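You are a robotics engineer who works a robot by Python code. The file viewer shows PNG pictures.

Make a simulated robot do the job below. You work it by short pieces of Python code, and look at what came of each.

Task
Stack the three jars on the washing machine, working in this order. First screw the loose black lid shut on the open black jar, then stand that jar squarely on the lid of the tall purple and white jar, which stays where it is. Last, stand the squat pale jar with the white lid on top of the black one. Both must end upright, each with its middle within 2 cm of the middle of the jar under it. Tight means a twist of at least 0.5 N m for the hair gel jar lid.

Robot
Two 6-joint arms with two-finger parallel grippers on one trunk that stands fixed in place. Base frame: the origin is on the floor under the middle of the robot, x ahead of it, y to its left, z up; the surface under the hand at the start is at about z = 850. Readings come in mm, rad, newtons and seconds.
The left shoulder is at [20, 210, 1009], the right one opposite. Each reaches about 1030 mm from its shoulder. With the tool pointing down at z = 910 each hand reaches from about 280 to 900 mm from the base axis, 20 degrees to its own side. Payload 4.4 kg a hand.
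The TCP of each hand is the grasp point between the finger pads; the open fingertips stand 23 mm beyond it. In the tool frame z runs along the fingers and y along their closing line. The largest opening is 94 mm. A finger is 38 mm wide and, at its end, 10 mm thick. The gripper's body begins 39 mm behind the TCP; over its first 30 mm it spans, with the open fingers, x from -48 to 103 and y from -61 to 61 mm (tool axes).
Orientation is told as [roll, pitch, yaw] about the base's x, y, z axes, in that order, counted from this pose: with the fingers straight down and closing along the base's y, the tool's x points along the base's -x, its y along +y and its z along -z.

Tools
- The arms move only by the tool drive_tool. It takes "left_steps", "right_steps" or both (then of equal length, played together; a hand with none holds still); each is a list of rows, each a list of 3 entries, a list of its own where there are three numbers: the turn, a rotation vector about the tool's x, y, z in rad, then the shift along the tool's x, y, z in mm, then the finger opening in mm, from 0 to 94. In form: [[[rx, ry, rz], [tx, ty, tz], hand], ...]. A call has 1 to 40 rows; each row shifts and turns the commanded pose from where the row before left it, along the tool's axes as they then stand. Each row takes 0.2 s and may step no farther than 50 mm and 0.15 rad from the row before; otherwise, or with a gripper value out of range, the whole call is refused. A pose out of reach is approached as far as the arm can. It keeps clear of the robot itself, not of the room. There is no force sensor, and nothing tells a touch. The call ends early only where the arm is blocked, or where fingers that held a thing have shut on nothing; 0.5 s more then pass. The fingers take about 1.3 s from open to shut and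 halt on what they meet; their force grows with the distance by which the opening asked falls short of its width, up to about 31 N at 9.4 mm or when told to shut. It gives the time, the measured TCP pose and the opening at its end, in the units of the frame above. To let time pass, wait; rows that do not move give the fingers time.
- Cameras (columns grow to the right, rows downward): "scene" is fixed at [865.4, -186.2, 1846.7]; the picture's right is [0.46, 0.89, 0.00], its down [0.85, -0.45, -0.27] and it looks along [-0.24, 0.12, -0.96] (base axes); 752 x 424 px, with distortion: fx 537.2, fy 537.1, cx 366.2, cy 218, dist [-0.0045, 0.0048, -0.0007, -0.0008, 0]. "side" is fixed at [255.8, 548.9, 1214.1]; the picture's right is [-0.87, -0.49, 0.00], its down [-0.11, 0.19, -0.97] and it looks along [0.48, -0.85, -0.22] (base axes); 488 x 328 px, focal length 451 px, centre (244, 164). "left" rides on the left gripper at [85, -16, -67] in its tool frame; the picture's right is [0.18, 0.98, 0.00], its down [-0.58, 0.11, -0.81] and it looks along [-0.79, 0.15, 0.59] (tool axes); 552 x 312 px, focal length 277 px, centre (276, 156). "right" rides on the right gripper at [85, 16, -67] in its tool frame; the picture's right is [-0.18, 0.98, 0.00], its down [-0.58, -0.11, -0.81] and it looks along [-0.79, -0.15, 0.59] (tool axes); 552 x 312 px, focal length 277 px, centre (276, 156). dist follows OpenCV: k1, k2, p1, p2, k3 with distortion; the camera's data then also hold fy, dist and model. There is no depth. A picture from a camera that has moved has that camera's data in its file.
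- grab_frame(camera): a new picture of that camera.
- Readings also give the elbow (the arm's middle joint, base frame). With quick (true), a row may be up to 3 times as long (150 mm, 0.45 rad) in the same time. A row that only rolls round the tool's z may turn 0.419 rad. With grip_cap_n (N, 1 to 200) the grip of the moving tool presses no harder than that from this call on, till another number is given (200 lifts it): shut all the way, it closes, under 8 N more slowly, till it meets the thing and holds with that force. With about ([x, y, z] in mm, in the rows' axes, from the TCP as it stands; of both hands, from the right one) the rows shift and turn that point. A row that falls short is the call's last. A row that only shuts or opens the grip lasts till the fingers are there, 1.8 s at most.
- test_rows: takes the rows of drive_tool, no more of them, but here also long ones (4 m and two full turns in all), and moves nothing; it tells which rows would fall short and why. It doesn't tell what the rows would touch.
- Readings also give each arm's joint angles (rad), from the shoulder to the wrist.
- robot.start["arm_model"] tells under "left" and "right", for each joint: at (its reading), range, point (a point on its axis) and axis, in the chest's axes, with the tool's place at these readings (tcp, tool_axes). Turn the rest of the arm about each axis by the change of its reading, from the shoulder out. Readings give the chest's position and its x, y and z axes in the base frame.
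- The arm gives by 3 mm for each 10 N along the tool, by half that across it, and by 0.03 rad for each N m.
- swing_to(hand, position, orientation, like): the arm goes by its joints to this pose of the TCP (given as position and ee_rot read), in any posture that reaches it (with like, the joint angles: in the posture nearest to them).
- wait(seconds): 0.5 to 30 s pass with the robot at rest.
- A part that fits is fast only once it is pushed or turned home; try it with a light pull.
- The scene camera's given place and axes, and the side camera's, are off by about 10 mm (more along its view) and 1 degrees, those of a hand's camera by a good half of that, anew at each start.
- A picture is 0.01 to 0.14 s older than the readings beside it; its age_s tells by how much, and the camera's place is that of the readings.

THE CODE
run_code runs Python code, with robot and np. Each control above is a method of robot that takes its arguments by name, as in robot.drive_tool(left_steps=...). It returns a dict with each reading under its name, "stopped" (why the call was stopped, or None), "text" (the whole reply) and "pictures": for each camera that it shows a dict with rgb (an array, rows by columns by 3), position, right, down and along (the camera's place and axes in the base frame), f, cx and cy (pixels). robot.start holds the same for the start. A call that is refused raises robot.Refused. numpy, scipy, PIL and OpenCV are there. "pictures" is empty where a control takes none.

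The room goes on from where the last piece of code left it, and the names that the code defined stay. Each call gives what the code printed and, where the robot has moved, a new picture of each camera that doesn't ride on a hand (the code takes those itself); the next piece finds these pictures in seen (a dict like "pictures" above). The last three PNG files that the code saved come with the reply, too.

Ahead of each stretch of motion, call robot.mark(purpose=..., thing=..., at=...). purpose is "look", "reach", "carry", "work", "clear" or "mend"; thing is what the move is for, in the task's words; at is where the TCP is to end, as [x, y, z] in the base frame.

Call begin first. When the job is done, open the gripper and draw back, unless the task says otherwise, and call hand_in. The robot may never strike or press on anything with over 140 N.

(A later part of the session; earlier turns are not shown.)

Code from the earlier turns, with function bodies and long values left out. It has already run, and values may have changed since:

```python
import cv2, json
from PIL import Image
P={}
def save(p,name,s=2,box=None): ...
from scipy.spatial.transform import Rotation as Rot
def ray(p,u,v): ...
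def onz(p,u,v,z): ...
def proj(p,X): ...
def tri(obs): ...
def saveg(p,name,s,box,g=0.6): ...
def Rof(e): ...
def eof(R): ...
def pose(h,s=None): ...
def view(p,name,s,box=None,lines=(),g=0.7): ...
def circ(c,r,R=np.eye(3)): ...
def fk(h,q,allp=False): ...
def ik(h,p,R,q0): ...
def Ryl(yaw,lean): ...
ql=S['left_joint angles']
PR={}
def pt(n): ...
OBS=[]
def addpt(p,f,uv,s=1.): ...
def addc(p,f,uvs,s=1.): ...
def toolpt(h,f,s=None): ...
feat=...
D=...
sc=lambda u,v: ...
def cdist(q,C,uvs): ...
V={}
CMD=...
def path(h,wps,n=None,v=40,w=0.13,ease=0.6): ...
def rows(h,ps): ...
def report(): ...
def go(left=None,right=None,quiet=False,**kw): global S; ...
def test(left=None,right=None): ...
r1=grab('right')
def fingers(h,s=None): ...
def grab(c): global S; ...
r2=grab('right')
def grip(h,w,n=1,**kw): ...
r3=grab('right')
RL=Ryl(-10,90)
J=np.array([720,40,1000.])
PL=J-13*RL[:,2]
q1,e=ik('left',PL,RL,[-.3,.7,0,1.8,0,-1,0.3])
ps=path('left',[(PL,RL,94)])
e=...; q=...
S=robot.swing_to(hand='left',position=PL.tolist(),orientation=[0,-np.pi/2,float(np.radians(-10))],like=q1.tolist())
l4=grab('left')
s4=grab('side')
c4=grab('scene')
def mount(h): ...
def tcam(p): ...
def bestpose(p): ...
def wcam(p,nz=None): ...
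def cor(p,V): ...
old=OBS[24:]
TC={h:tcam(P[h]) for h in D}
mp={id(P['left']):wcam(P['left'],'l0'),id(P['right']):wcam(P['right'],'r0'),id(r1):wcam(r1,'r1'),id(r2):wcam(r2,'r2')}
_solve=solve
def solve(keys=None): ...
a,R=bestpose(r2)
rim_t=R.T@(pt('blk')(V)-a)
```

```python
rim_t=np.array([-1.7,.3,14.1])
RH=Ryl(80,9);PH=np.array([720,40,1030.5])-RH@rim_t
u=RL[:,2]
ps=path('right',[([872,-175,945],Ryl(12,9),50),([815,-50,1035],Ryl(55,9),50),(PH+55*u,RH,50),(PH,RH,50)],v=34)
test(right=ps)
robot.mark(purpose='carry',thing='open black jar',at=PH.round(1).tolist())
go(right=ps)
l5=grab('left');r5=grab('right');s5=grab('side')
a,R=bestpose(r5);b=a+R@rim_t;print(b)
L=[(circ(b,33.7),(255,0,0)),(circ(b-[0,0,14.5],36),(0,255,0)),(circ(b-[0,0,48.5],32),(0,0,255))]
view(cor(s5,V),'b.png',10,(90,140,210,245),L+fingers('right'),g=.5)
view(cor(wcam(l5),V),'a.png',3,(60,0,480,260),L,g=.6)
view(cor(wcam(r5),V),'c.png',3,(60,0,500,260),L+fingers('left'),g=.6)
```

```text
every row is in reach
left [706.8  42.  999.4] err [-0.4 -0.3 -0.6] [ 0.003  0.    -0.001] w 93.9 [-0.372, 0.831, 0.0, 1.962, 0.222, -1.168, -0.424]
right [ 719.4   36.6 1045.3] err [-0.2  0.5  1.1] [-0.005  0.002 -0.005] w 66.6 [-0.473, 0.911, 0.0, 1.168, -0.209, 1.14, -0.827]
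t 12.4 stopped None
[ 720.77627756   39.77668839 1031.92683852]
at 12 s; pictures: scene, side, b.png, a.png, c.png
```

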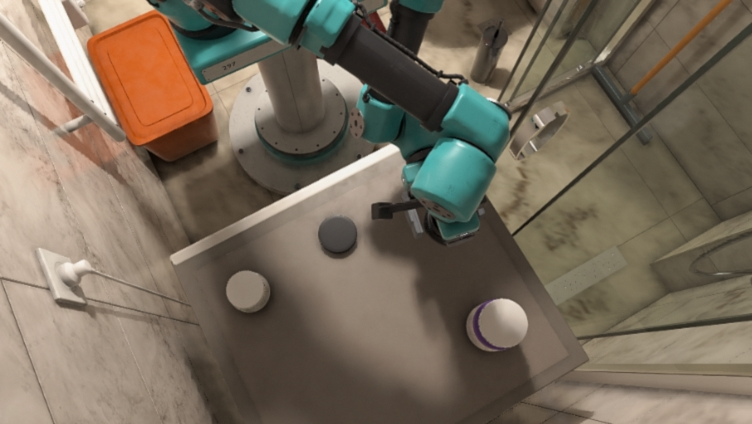

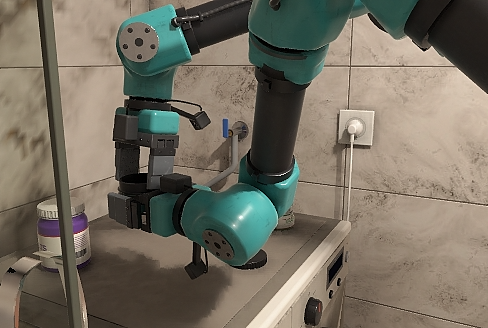

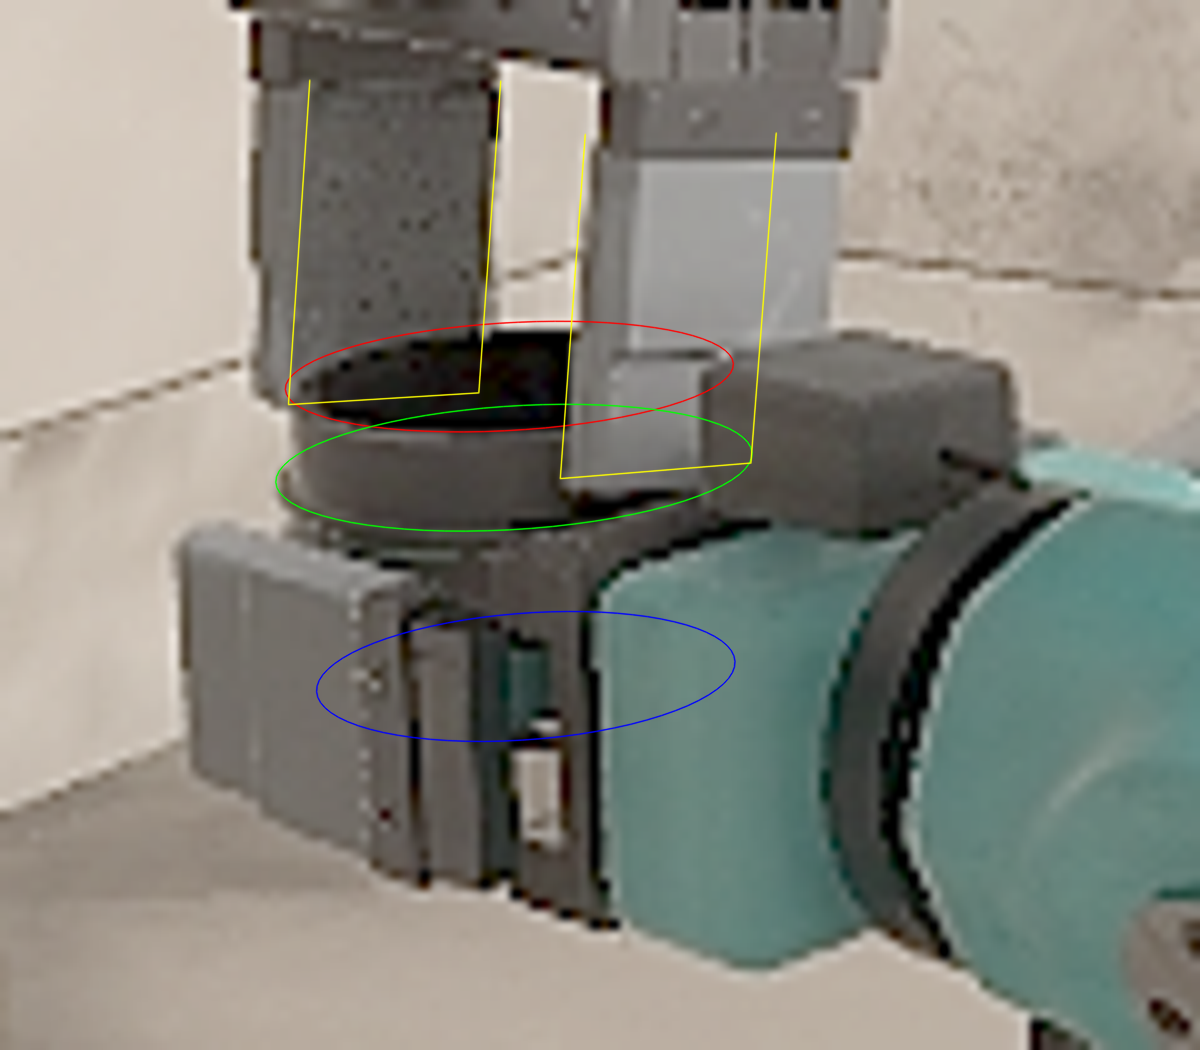

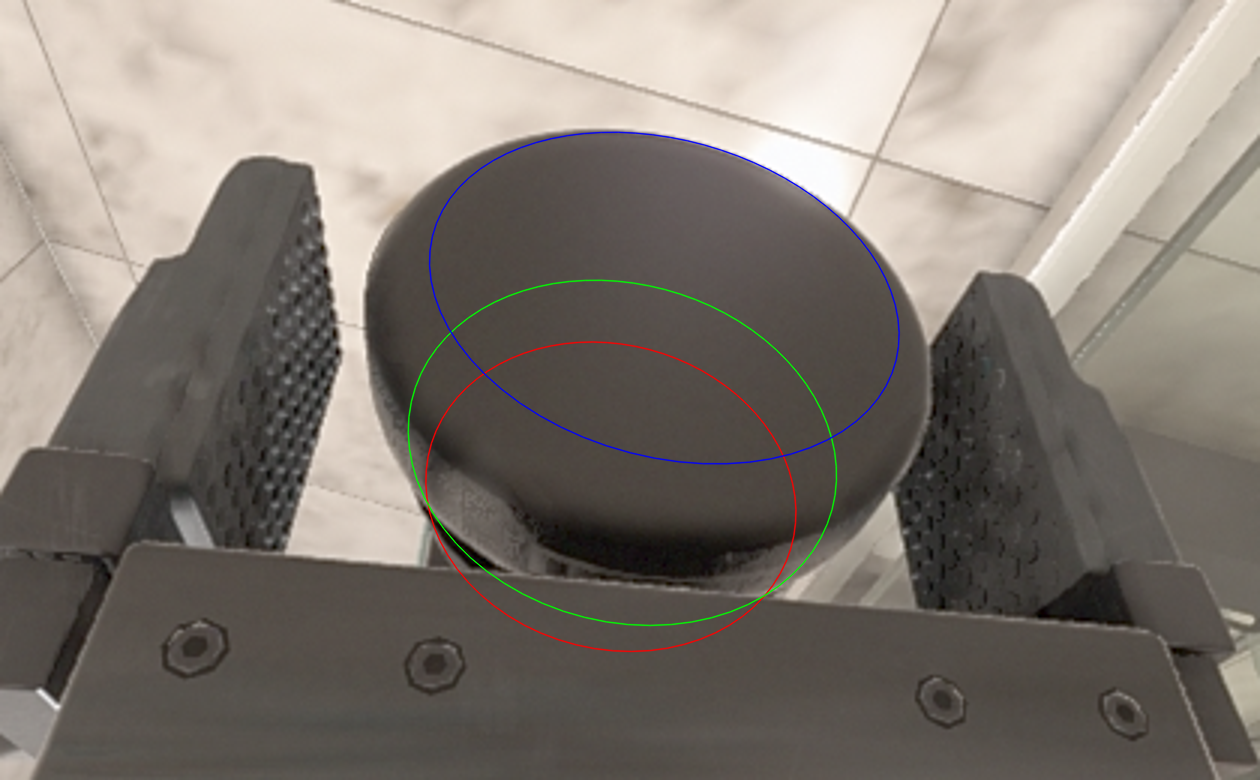

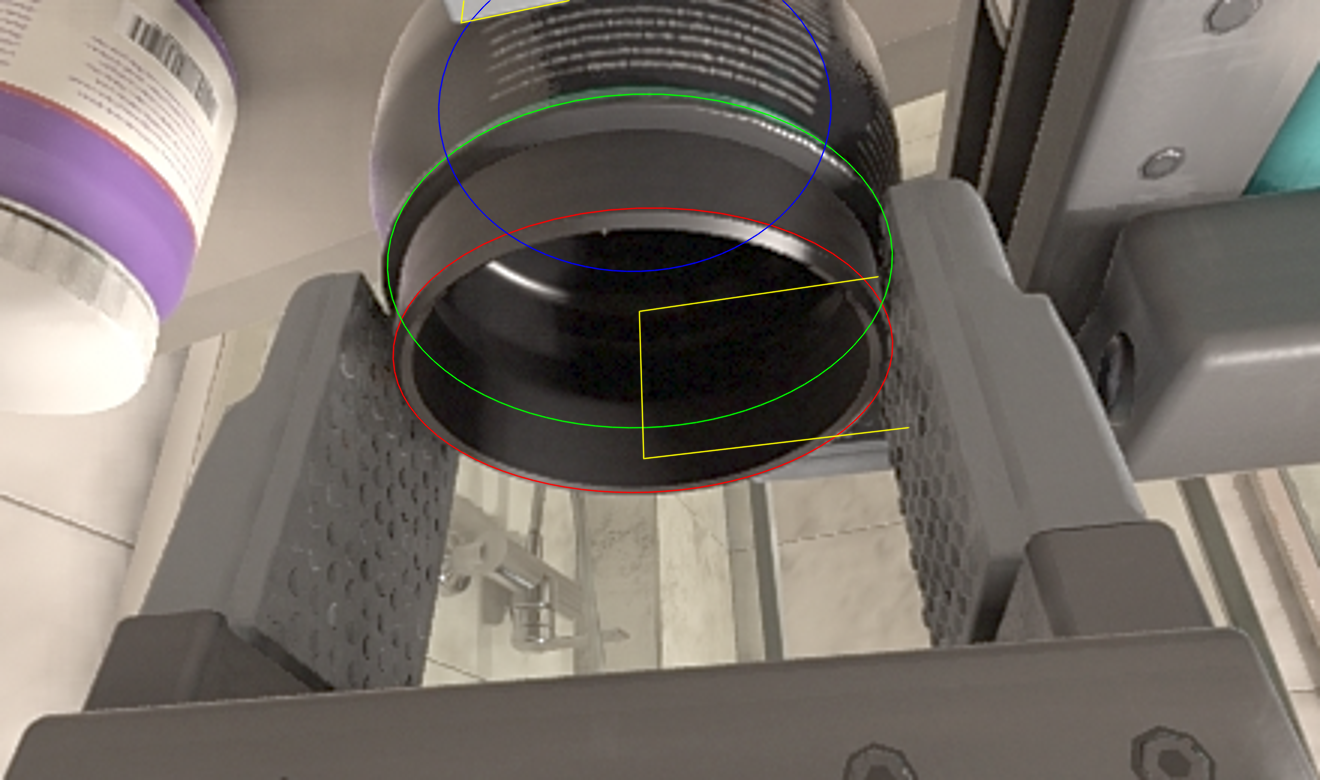

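```python
robot.mark(purpose='reach',thing='open black jar',at=PL.round(1).tolist())
grip('left',55)
l6=grab('left');r6=grab('right')
view(cor(wcam(l6),V),'a.png',3,(60,0,480,260),L,g=.6)
view(cor(wcam(r6),V),'c.png',3,(60,0,500,260),L+fingers('left'),g=.6)
```

```text
left [ 707.    42.4 1000.7] err [-0.2  0.1  0.7] [0.003 0.    0.003] w 78.8 [-0.37, 0.831, 0.0, 1.96, 0.225, -1.168, -0.426]
right [ 719.9   36.8 1045.6] err [0.3 0.7 1.4] [-0.002  0.002 -0.002] w 66.6 [-0.473, 0.911, 0.0, 1.164, -0.208, 1.143, -0.833]
t 13.3 stopped None
at 13 s; pictures: scene, side, a.png, c.png
```

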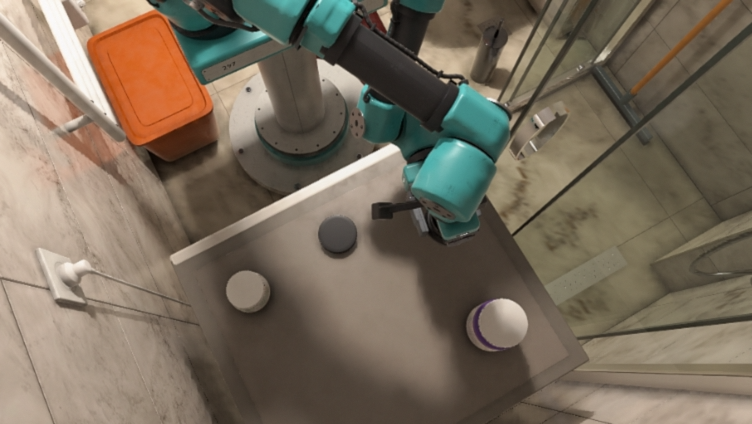

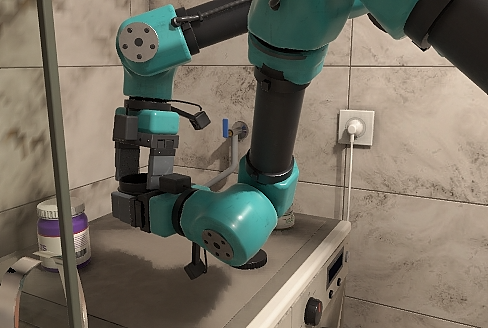

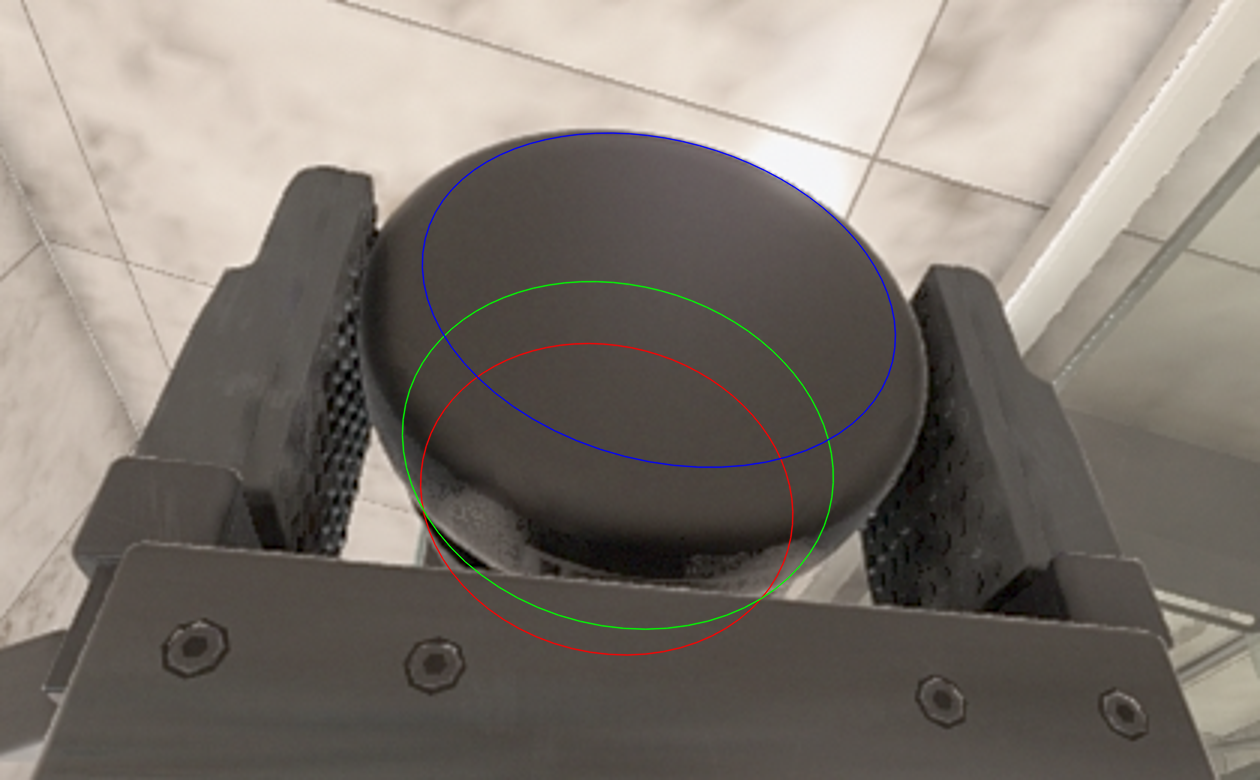

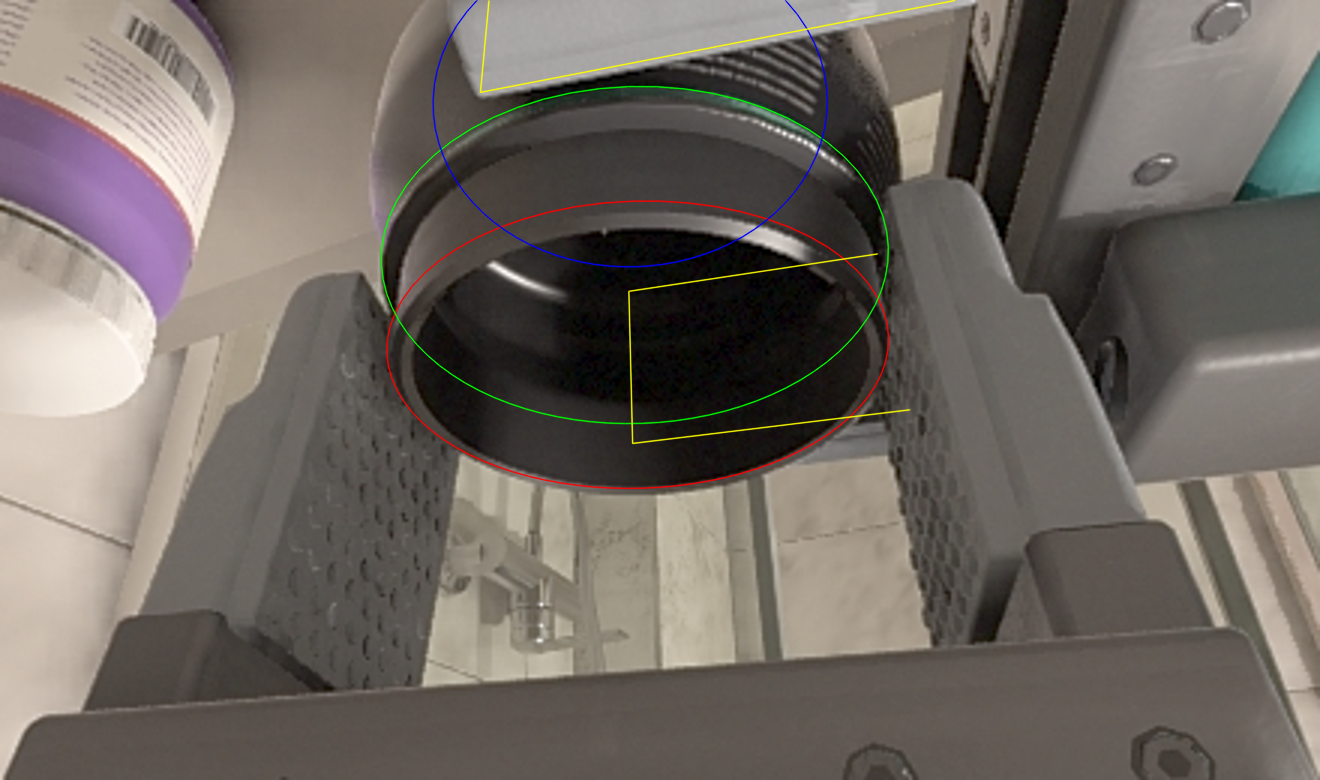

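```python
def j5(h,q):
    p,R,pts=fk(h,q,1);q2=np.array(q,float);q2[5]+=1e-3
    a=Rot.from_matrix(fk(h,q2)[1]@R.T).as_rotvec()/1e-3
    q2=np.array(q,float);q2[4]+=1e-3
    f=Rot.from_matrix(fk(h,q2)[1]@R.T).as_rotvec()/1e-3
    if f@(pts[5]-pts[3])<0:f=-f
    return p,R,pts,a*(1 if h=='right' else -1),f
SC=cor(c4,V);SD=cor(s4,V)
def alongaxis(h,s,cam,uv):
    p,R,pts,a,f=j5(h,s[h+'_joint angles']);ts=np.arange(-200,200);e=np.linalg.norm(proj(cam,pts[5]+ts[:,None]*a)-uv,axis=1);print(h,ts[e.argmin()],e.min().round(1))
alongaxis('right',S,SC,(440,213));alongaxis('right',S,SD,(139,43));alongaxis('right',r3['S'],SC,(421,305));alongaxis('left',S,SC,(357,123));alongaxis('left',S,SD,(217,245))
print('handle',tri([(SC,541,120),(SD,33,253)]),tri([(SC,512,150),(SD,82,325)]))
def cyl(c0,c1,r):
    a=c1-c0;n=np.linalg.norm(a);a=a/n;e=np.cross(a,[.3,.2,.9]);e/=np.linalg.norm(e);g=np.cross(a,e);t=np.linspace(0,2*np.pi,24,endpoint=False)
    ring=np.cos(t)[:,None]*e+np.sin(t)[:,None]*g
    return np.vstack([c0+a*s+r*ring for s in np.linspace(0,n,int(n/10)+2)]+[c+k*r*ring for c in (c0,c1) for k in (.25,.5,.75)])
def box(lo,hi): return np.array(np.meshgrid(*[np.linspace(a,b,int(abs(b-a)/8)+2) for a,b in zip(lo,hi)])).reshape(3,-1).T
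def cloud(h,q,w=80):
    p,R,pts,a,f=j5(h,q);W=pts[5];s=1 if h=='right' else -1
    T=np.vstack([box((-19,w/2,-50),(19,w/2+14,23)),box((-19,-w/2-14,-50),(19,-w/2,23)),box((-28,-50,-95),(28,50,-39)),box((-48,-18,-90),(-28,18,-55)),box((75,16*s-16,-105),(112,16*s+16,-66)),box((30,-5,-115),(90,5,-90))])
    return np.vstack([p+T@R.T,cyl(p-95*R[:,2],W,42),cyl(W-50*a,W+45*a,48),cyl(W+45*a,W+125*a,45),cyl(W+82*a,W+82*a-70*f,44),cyl(W+82*a-70*f,W+82*a-330*f,36)])
from scipy.spatial import cKDTree
def clr(qL,qR): return round(cKDTree(cloud('left',qL)).query(cloud('right',qR,90))[0].min())
c6=grab('scene');im=cv2.resize(np.array(c6['rgb']).astype(np.uint8),None,fx=2,fy=2)
for h,col in (('left',(255,0,0)),('right',(255,255,0))):
    for u_,v_ in proj(SC,cloud(h,S[h+'_joint angles']))*2: cv2.circle(im,(int(u_),int(v_)),0,col)
Image.fromarray(im).save('a.png')
qRs=[ik('right',np.array([624,-122,z]),Ryl(130,0),[-.258,.793,0,1.838,-.554,.681,-1.5])[0] for z in (874,930,1000,1080)]
for Jx,Jy,yw in [(720,40,-10),(720,40,-25),(720,40,-35),(730,60,-30),(740,100,-10),(740,90,-20),(720,100,-15),(770,70,-20)]:
    R=Ryl(yw,90);q,e=ik('left',np.array([Jx,Jy,1000.])-13*R[:,2],R,q1);C=cloud('left',q)
    qs,e2=ik('right',np.array([Jx,Jy,1075.]),Ryl(185,0),[-.5,.9,0,1.2,-.3,1.2,-2.5])
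    print(Jx,Jy,yw,[clr(q,x) for x in qRs],'maxy',C[C[:,0]>520][:,1].max().round(),qs,e2,clr(q,qs))
```

```text
right -42 5.5
right 97 1.5
right 109 0.5
left 110 0.5
left -39 0.4
handle (array([ 643.1,  274. , 1014.2]), [np.float64(10.8), np.float64(10.8)]) (array([638.4, 238.4, 913.9]), [np.float64(1.1), np.float64(1.1)])
720 40 -10 [1, 2, 39, 75] maxy 139.0 [-0.513  0.945  0.     1.054 -0.313  1.331 -2.612] 0.0 31
720 40 -25 [18, 27, 72, 81] maxy 187.0 [-0.513  0.945  0.     1.054 -0.313  1.331 -2.612] 0.0 25
720 40 -35 [45, 58, 72, 82] maxy 218.0 [-0.513  0.945  0.     1.054 -0.313  1.331 -2.612] 0.0 22
730 60 -30 [40, 54, 95, 103] maxy 223.0 [-0.528  1.002  0.     0.951 -0.307  1.379 -2.613] 0.0 25
740 100 -10 [8, 26, 66, 114] maxy 198.0 [-0.562  1.107  0.     0.761 -0.296  1.471 -2.608] 0.0 30
740 90 -20 [29, 45, 86, 130] maxy 221.0 [-0.552  1.087  0.     0.796 -0.298  1.454 -2.613] 0.0 26
720 100 -15 [33, 44, 83, 132] maxy 214.0 [-0.575  1.039  0.     0.908 -0.296  1.399 -2.572] 0.0 28
770 70 -20 [15, 27, 70, 102] maxy 201.0 [-0.513  1.179  0.     0.576 -0.303  1.564 -2.686] 0.0 26
at 13 s; pictures: a.png
```

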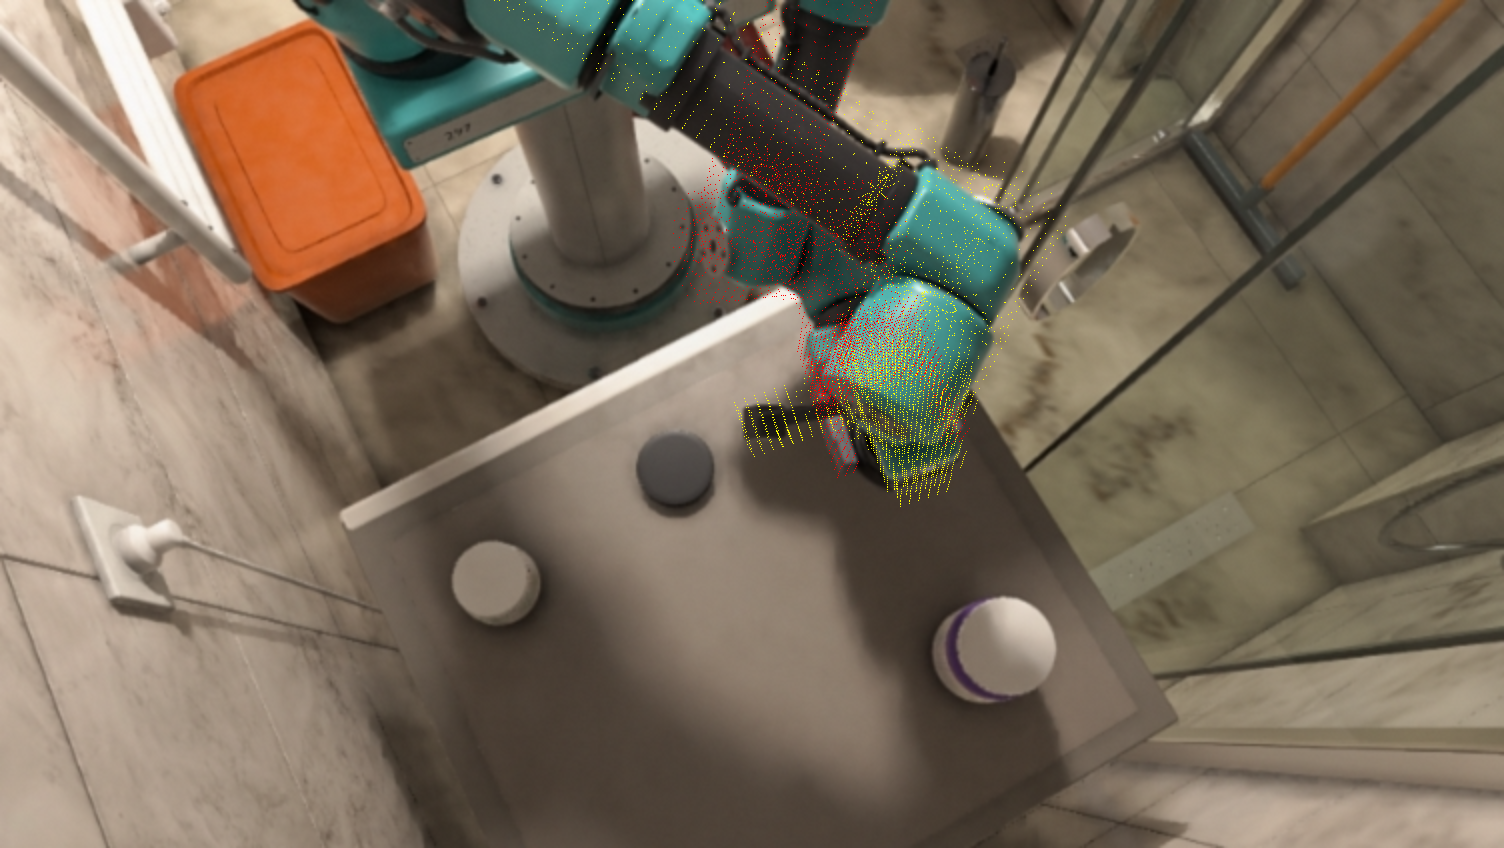

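```python
robot.mark(purpose='clear',thing='open black jar',at=PH.round(1).tolist())
grip('right',75)
l7=grab('left');r7=grab('right')
view(cor(wcam(r7),V),'c.png',5,(150,0,410,190),[],g=.6)
RL2=Ryl(-16,90);J2=np.array([720,92,1000.]);PL2=J2-13*RL2[:,2]
RD=Ryl(140,0)
pr=path('right',[(PH+[0,-6,42],Ryl(82,9),78),([680,-85,1060],Ryl(110,4),90),([630,-127,925],RD,90)],v=34)
n=len(pr);pl=[CMD['left']]*3+path('left',[(PL2,RL2,55)],n=5);pl+=[pl[-1]]*(n-len(pl))
def check(pl,pr):
    qa,qb=S['left_joint angles'],S['right_joint angles'];o=[]
    n=len(pl or pr)
    for a,b in zip(pl or [CMD['left']]*n,pr or [CMD['right']]*n):
        qa=ik('left',a[0],a[1],qa)[0];qb=ik('right',b[0],b[1],qb)[0];o.append(clr(qa,qb))
    print('clear',o,qa,qb);test(pl,pr)
check(pl+[pl[-1]],pr+[[np.array([624,-122,873.]),RD,90]])
print([x[0].round().tolist() for x in pr])
print(np.abs(l7['rgb'].astype(float)-l6['rgb']).mean())
view(cor(wcam(l7),V),'a.png',3,(60,0,480,260),L,g=.6)
```

```text
left [708.1  43.6 999.6] err [ 0.9  1.3 -0.4] [ 0.002  0.001 -0.001] w 78.8 [-0.368, 0.831, 0.0, 1.962, 0.22, -1.166, -0.422]
right [ 719.4   36.3 1045.7] err [-0.2  0.2  1.5] [-0.002  0.002 -0.002] w 74.9 [-0.473, 0.911, 0.0, 1.164, -0.208, 1.143, -0.833]
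t 13.8 stopped None
clear [8, 17, 17, 33, 48, 69, 88, 102, 74, 53, 45, 30] [-0.25   0.773  0.     2.037 -0.015 -1.144 -0.333] [-0.255  0.797  0.     1.848 -0.565  0.669 -1.712]
every row is in reach
[[720.0, 35.0, 1061.0], [720.0, 31.0, 1086.0], [715.0, 11.0, 1084.0], [704.0, -26.0, 1078.0], [690.0, -65.0, 1069.0], [678.0, -88.0, 1058.0], [667.0, -102.0, 1039.0], [656.0, -114.0, 1010.0], [644.0, -123.0, 974.0], [634.0, -127.0, 941.0], [630.0, -127.0, 925.0]]
2.172862086584913
at 14 s; pictures: scene, side, c.png, a.png
```

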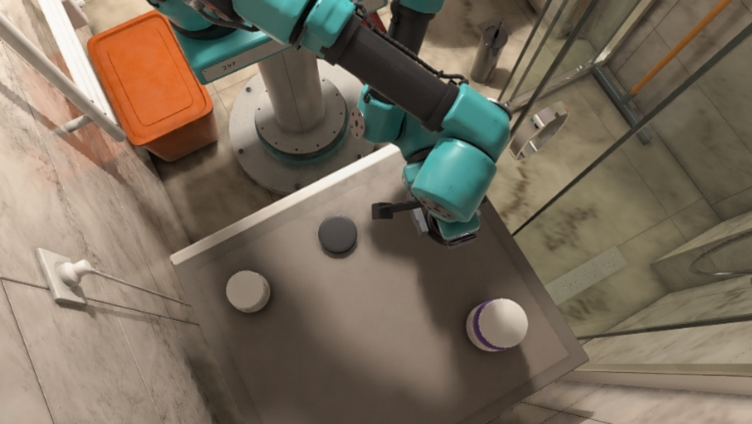

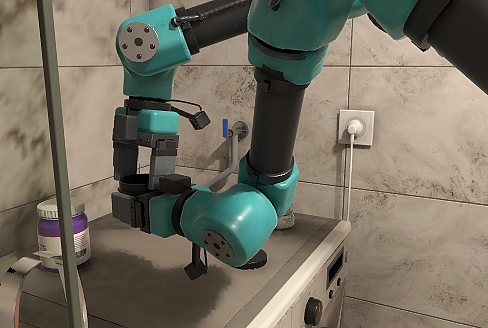

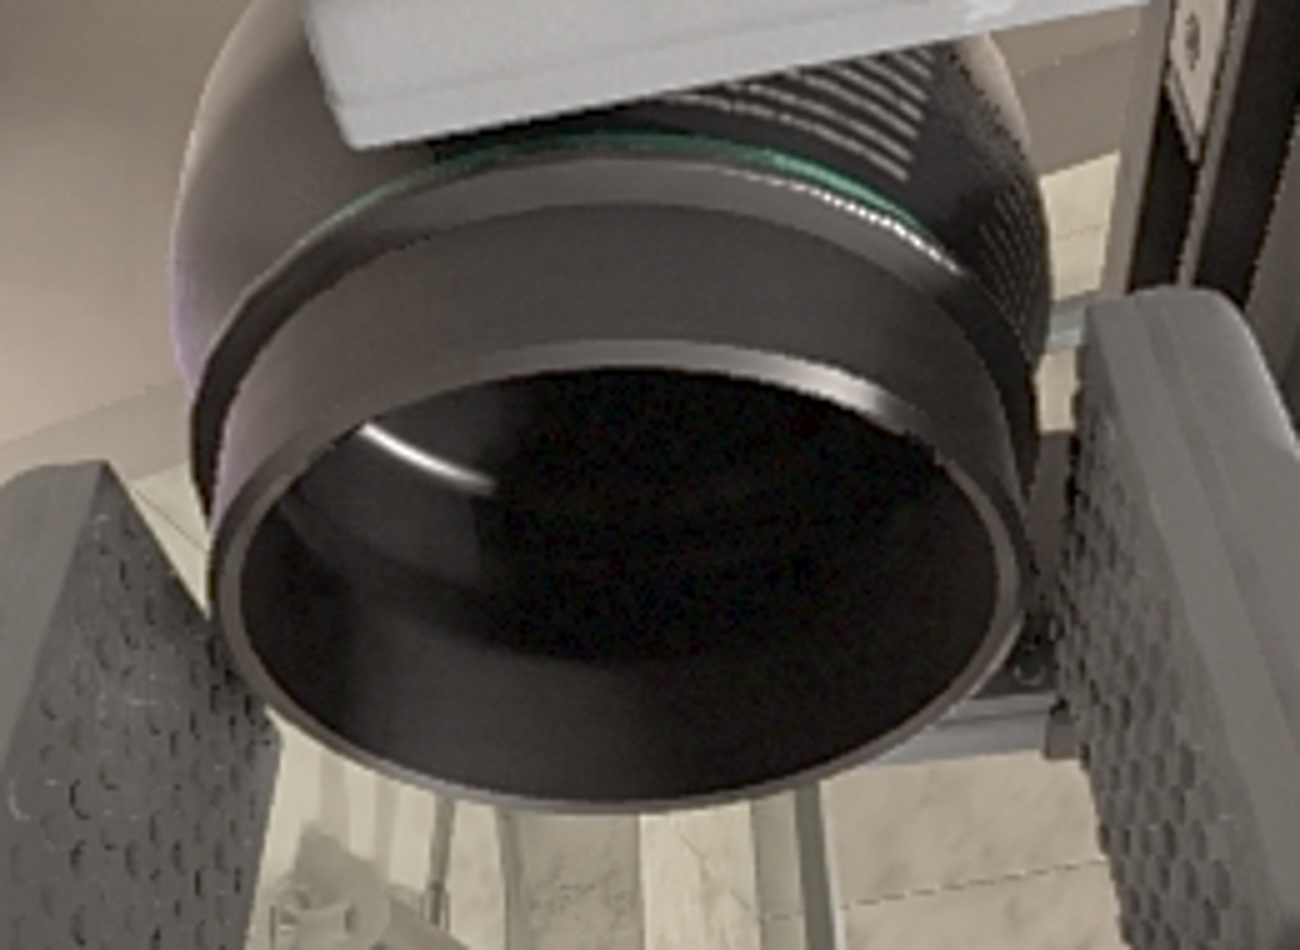

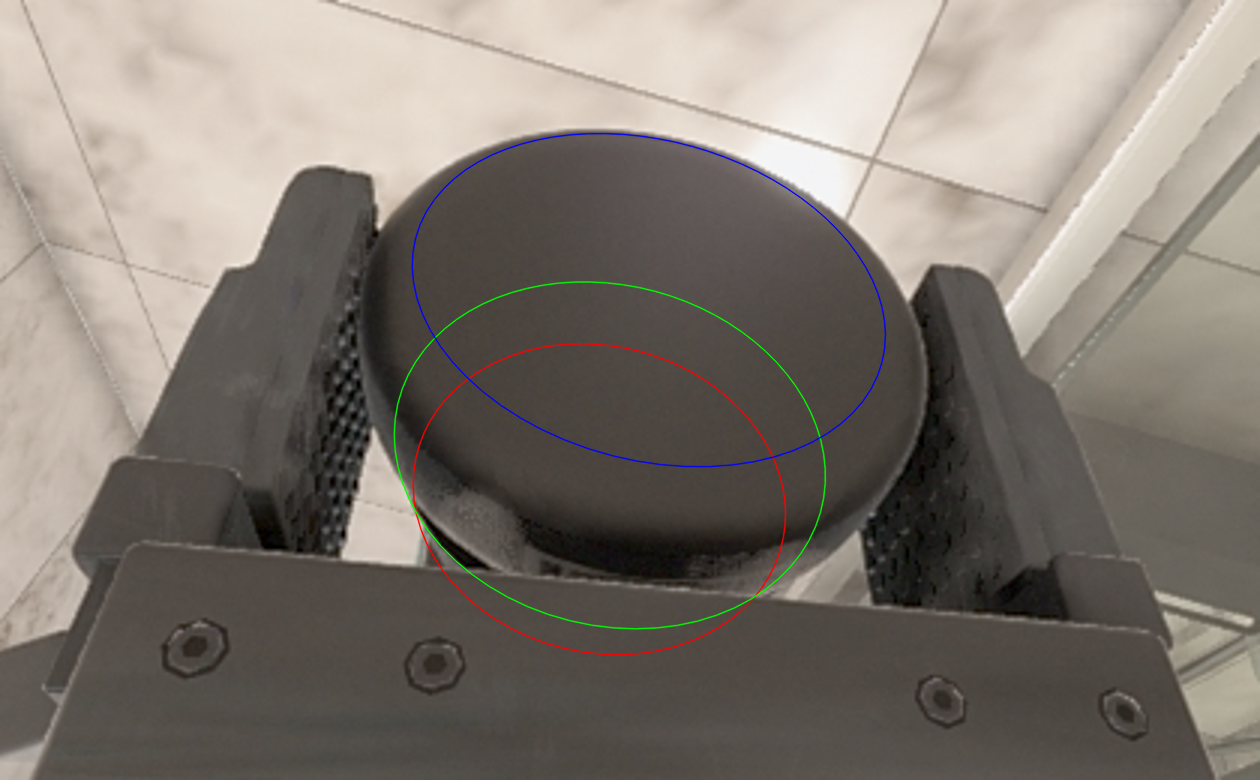

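```python
robot.mark(purpose='reach',thing='loose black lid',at=[630,-127,925])
go(pl,pr)
r8=grab('right');s8=grab('side')
b=pt('lid')(V);L=[(circ(b,36.4),(255,0,0)),(circ(b-[0,0,14],36.4),(0,255,0))]
view(cor(wcam(r8),V),'a.png',3,None,L,g=.6)
view(cor(s8,V),'b.png',10,(205,195,305,280),L+fingers('right'),g=.6)
```

```text
left [ 708.4   97.7 1000.9] err [0.9 2.1 0.9] [ 0.001 -0.002  0.003] w 78.8 [-0.246, 0.773, 0.0, 2.04, -0.019, -1.147, -0.332]
right [ 631.1 -126.6  924.2] err [ 1.1  0.4 -0.8] [0.002 0.002 0.002] w 90.1 [-0.278, 0.735, 0.0, 1.792, -0.485, 0.777, -1.789]
t 16.4 stopped None
at 16 s; pictures: scene, side, a.png, b.png
```

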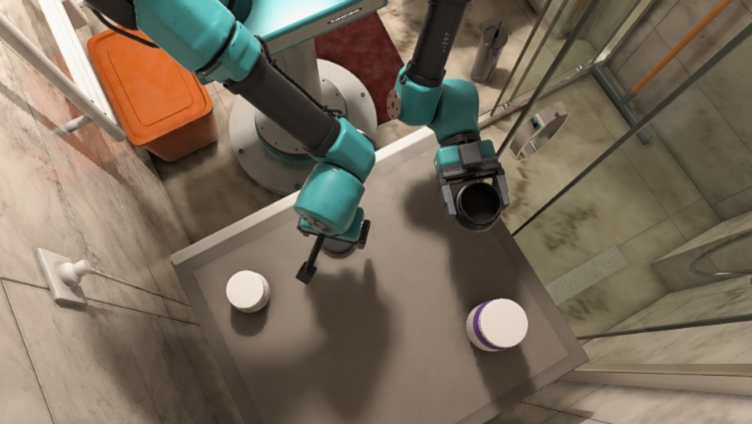

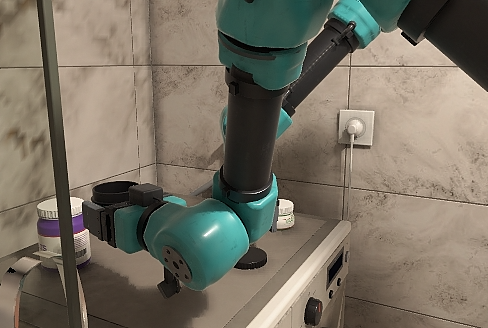

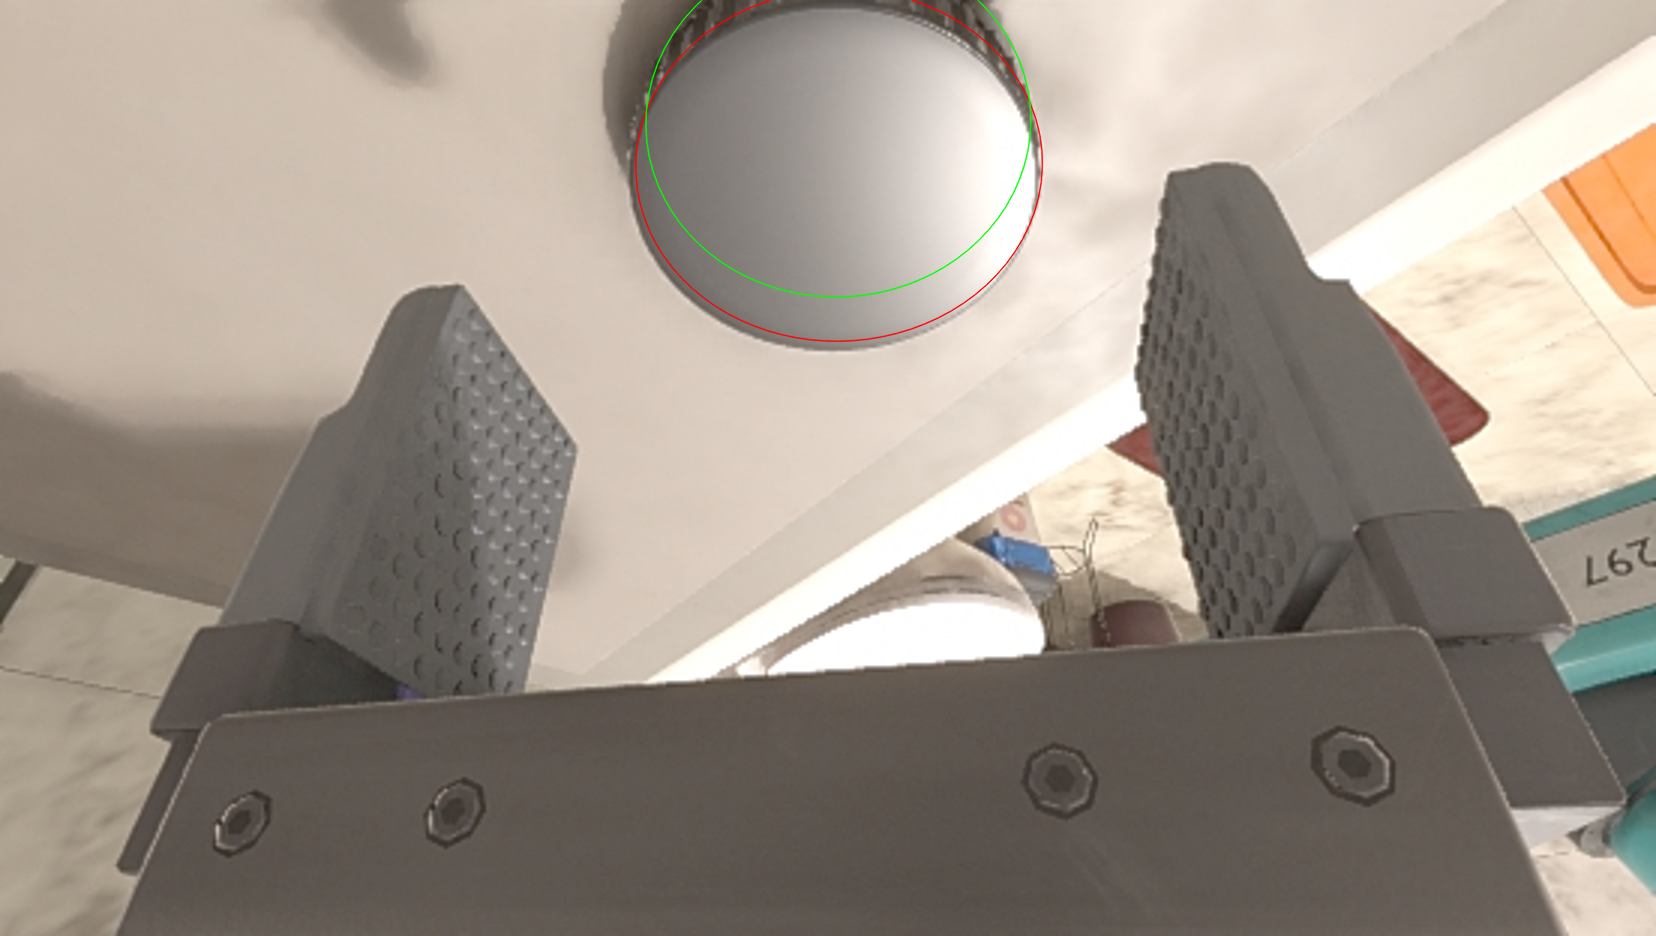

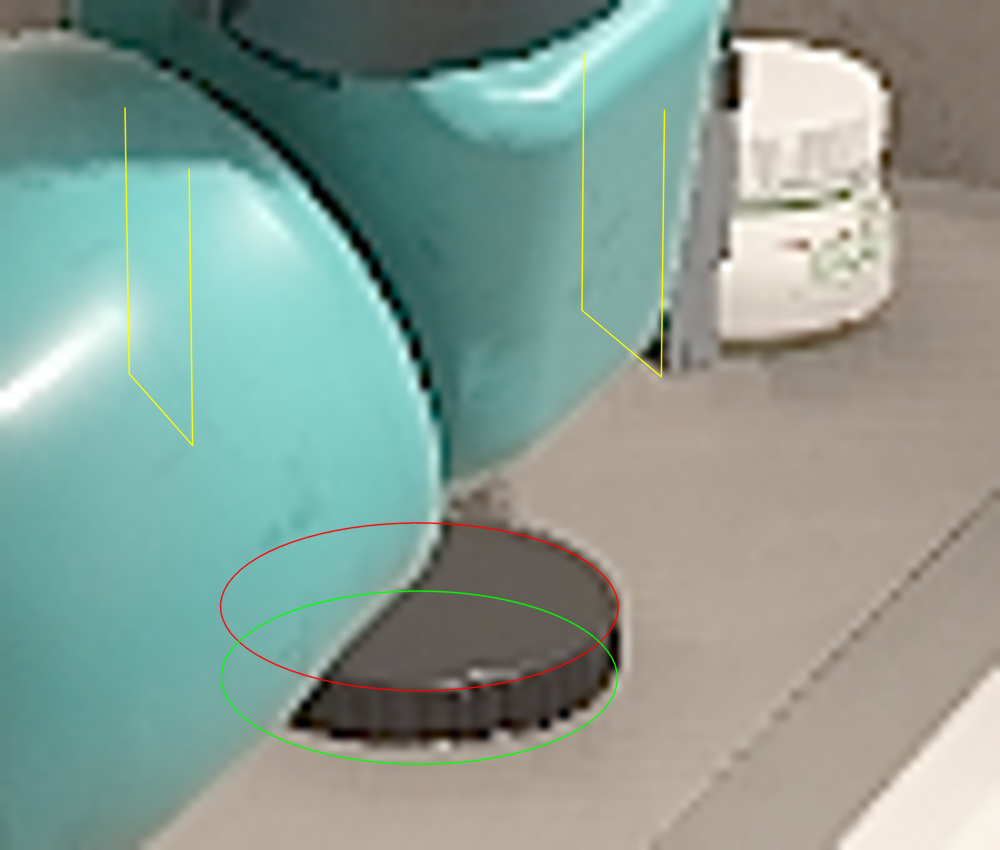

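```python
PR['rl']=(36.4,.6)
w8=wcam(r8,'r8')
addc(w8,lambda V:circ(pt('lid')(V),V['rl']),np.array([(630,185),(655,262),(730,328),(832,351),(940,323),(1010,258),(1039,175),(1015,92),(945,28),(840,3),(735,27),(660,90)])/3,.7)
solve(('lid','rl','right','pur','pale'))
b=pt('lid')(V);tg=np.array([b[0]-.4,b[1]-.2,875.5])
robot.mark(purpose='reach',thing='loose black lid',at=tg.round(1).tolist())
go(right=path('right',[(tg+[1,-1,18],RD,90),(tg,RD,84)],v=16))
r9=grab('right');s9=grab('side');print(bestpose(r9)[0])
L=[(circ(b,V['rl']),(255,0,0)),(circ(b-[0,0,11],V['rl']),(0,255,0))]
view(cor(wcam(r9),V),'a.png',5,(140,0,420,200),L,g=.6)
```

```text
{'rightt0': 1.2, 'rightr0': -0.004, 'rightt1': -2.3, 'rightr1': -0.002, 'rightt2': 2.6, 'rightr2': 0.003, 'lidx': 623.2, 'lidy': -120.9, 'lidz': 860.9, 'palex': 649.6, 'paley': -313.7, 'palez': 900.5, 'purx': 904.8, 'pury': 46.2, 'purz': 961.4, 'rl': 36.6}
left [ 708.4   97.7 1000.9] err [0.9 2.1 0.9] [ 0.    -0.001  0.002] w 78.8 [-0.246, 0.773, 0.0, 2.04, -0.019, -1.147, -0.332]
right [ 622.2 -120.4  876.2] err [-0.6  0.7  0.7] [0.    0.004 0.002] w 82.9 [-0.26, 0.794, 0.0, 1.848, -0.555, 0.675, -1.716]
t 18.0 stopped None
[ 622.70212384 -120.63424501  876.14190948]
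at 18 s; pictures: scene, side, a.png
```

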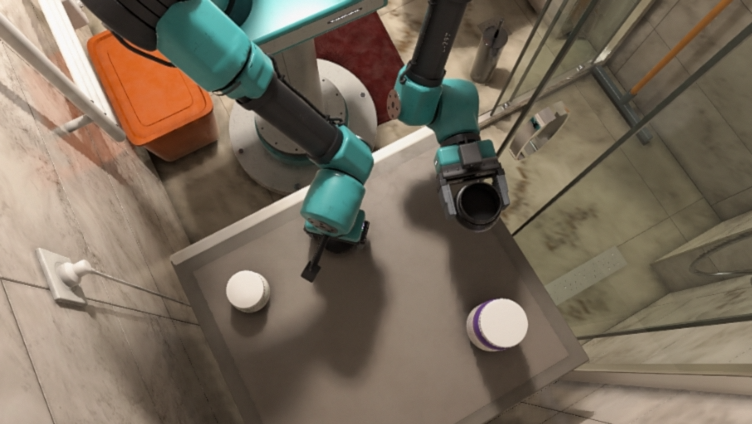

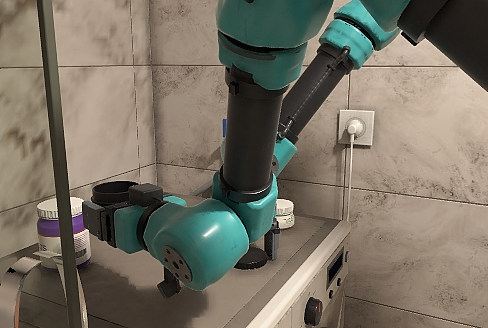

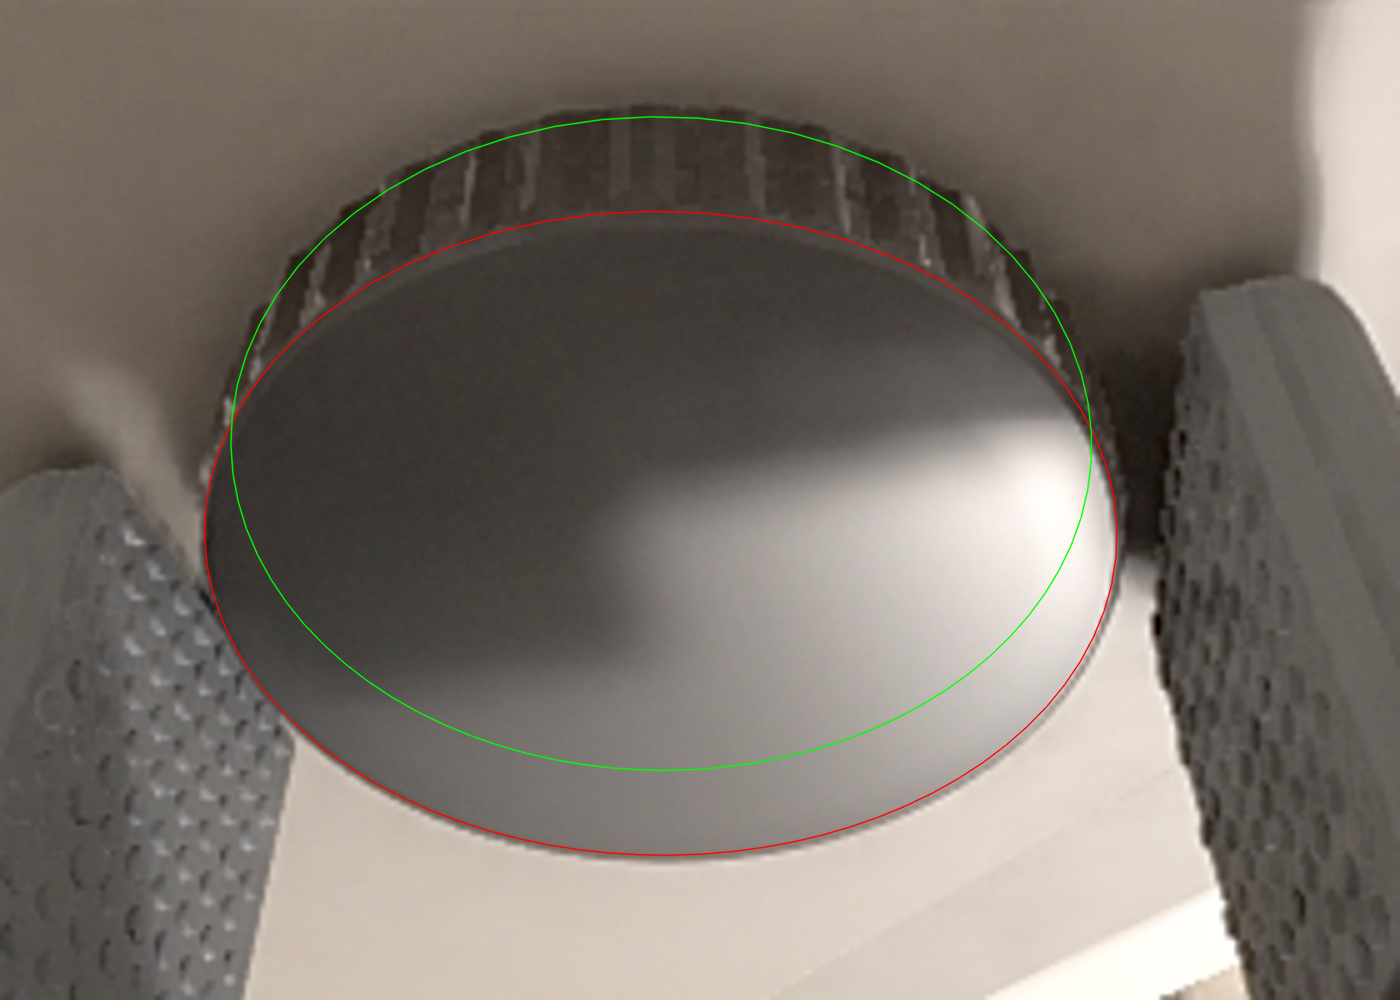

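```python
grip('right',0,grip_cap_n=20)
r10=grab('right')
w9=wcam(r9,'r9')
addc(w9,lambda V:circ(pt('lid')(V),V['rl']),np.array([(200,540),(240,668),(400,803),(660,861),(900,812),(1070,690),(1123,545),(1075,392),(900,259),(660,211),(420,260),(260,385)])/5+(140,0),.7)
solve(('lid','rl','right','pur','pale'))
a,R=bestpose(r9);lid_t=R.T@(pt('lid')(V)-a);print(lid_t)
view(cor(tcam(r10),V),'a.png',5,(140,0,420,200),[(circ([0,0,14.5],V['rl']),(255,0,0)),(circ([0,0,26.5],V['rl']),(0,255,0))],g=.6)
RS=Ryl(200,0)
pr=path('right',[([626,-122,910],Ryl(144,0),0),([675,-75,1060],Ryl(172,0),0),([712,70,1088],Ryl(196,0),0),([721,93,1074],RS,0)],v=36)
check(None,pr);print([x[0].round().tolist() for x in pr])
```

```text
left [ 708.4   97.7 1000.9] err [0.9 2.1 0.9] [ 0.    -0.001  0.001] w 78.8 [-0.246, 0.773, 0.0, 2.04, -0.019, -1.147, -0.332]
right [ 622.2 -120.3  876.3] err [-0.6  0.8  0.8] [0.    0.004 0.002] w 72.8 [-0.26, 0.794, 0.0, 1.848, -0.555, 0.675, -1.716]
t 19.0 stopped None
{'rightt0': 1.2, 'rightr0': -0.004, 'rightt1': -2.3, 'rightr1': -0.001, 'rightt2': 2.8, 'rightr2': 0.003, 'lidx': 623.3, 'lidy': -121.2, 'lidz': 861.6, 'palex': 649.8, 'paley': -313.8, 'palez': 900.9, 'purx': 904.5, 'pury': 46.0, 'purz': 961.6, 'rl': 36.5}
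[9.54462991e-01 8.39647511e-03 1.45630150e+01]
clear [30, 37, 54, 79, 82, 65, 47, 36, 33, 27, 24, 23] [-0.25   0.773  0.     2.037 -0.015 -1.144 -0.333] [-0.567  1.03   0.     0.924 -0.298  1.39  -2.839]
every row is in reach
[[624.0, -122.0, 889.0], [627.0, -122.0, 919.0], [636.0, -117.0, 958.0], [647.0, -108.0, 998.0], [660.0, -95.0, 1033.0], [672.0, -79.0, 1057.0], [682.0, -58.0, 1068.0], [690.0, -24.0, 1077.0], [699.0, 17.0, 1084.0], [708.0, 56.0, 1088.0], [717.0, 82.0, 1083.0], [721.0, 93.0, 1074.0]]
at 19 s; pictures: scene, side, a.png
```

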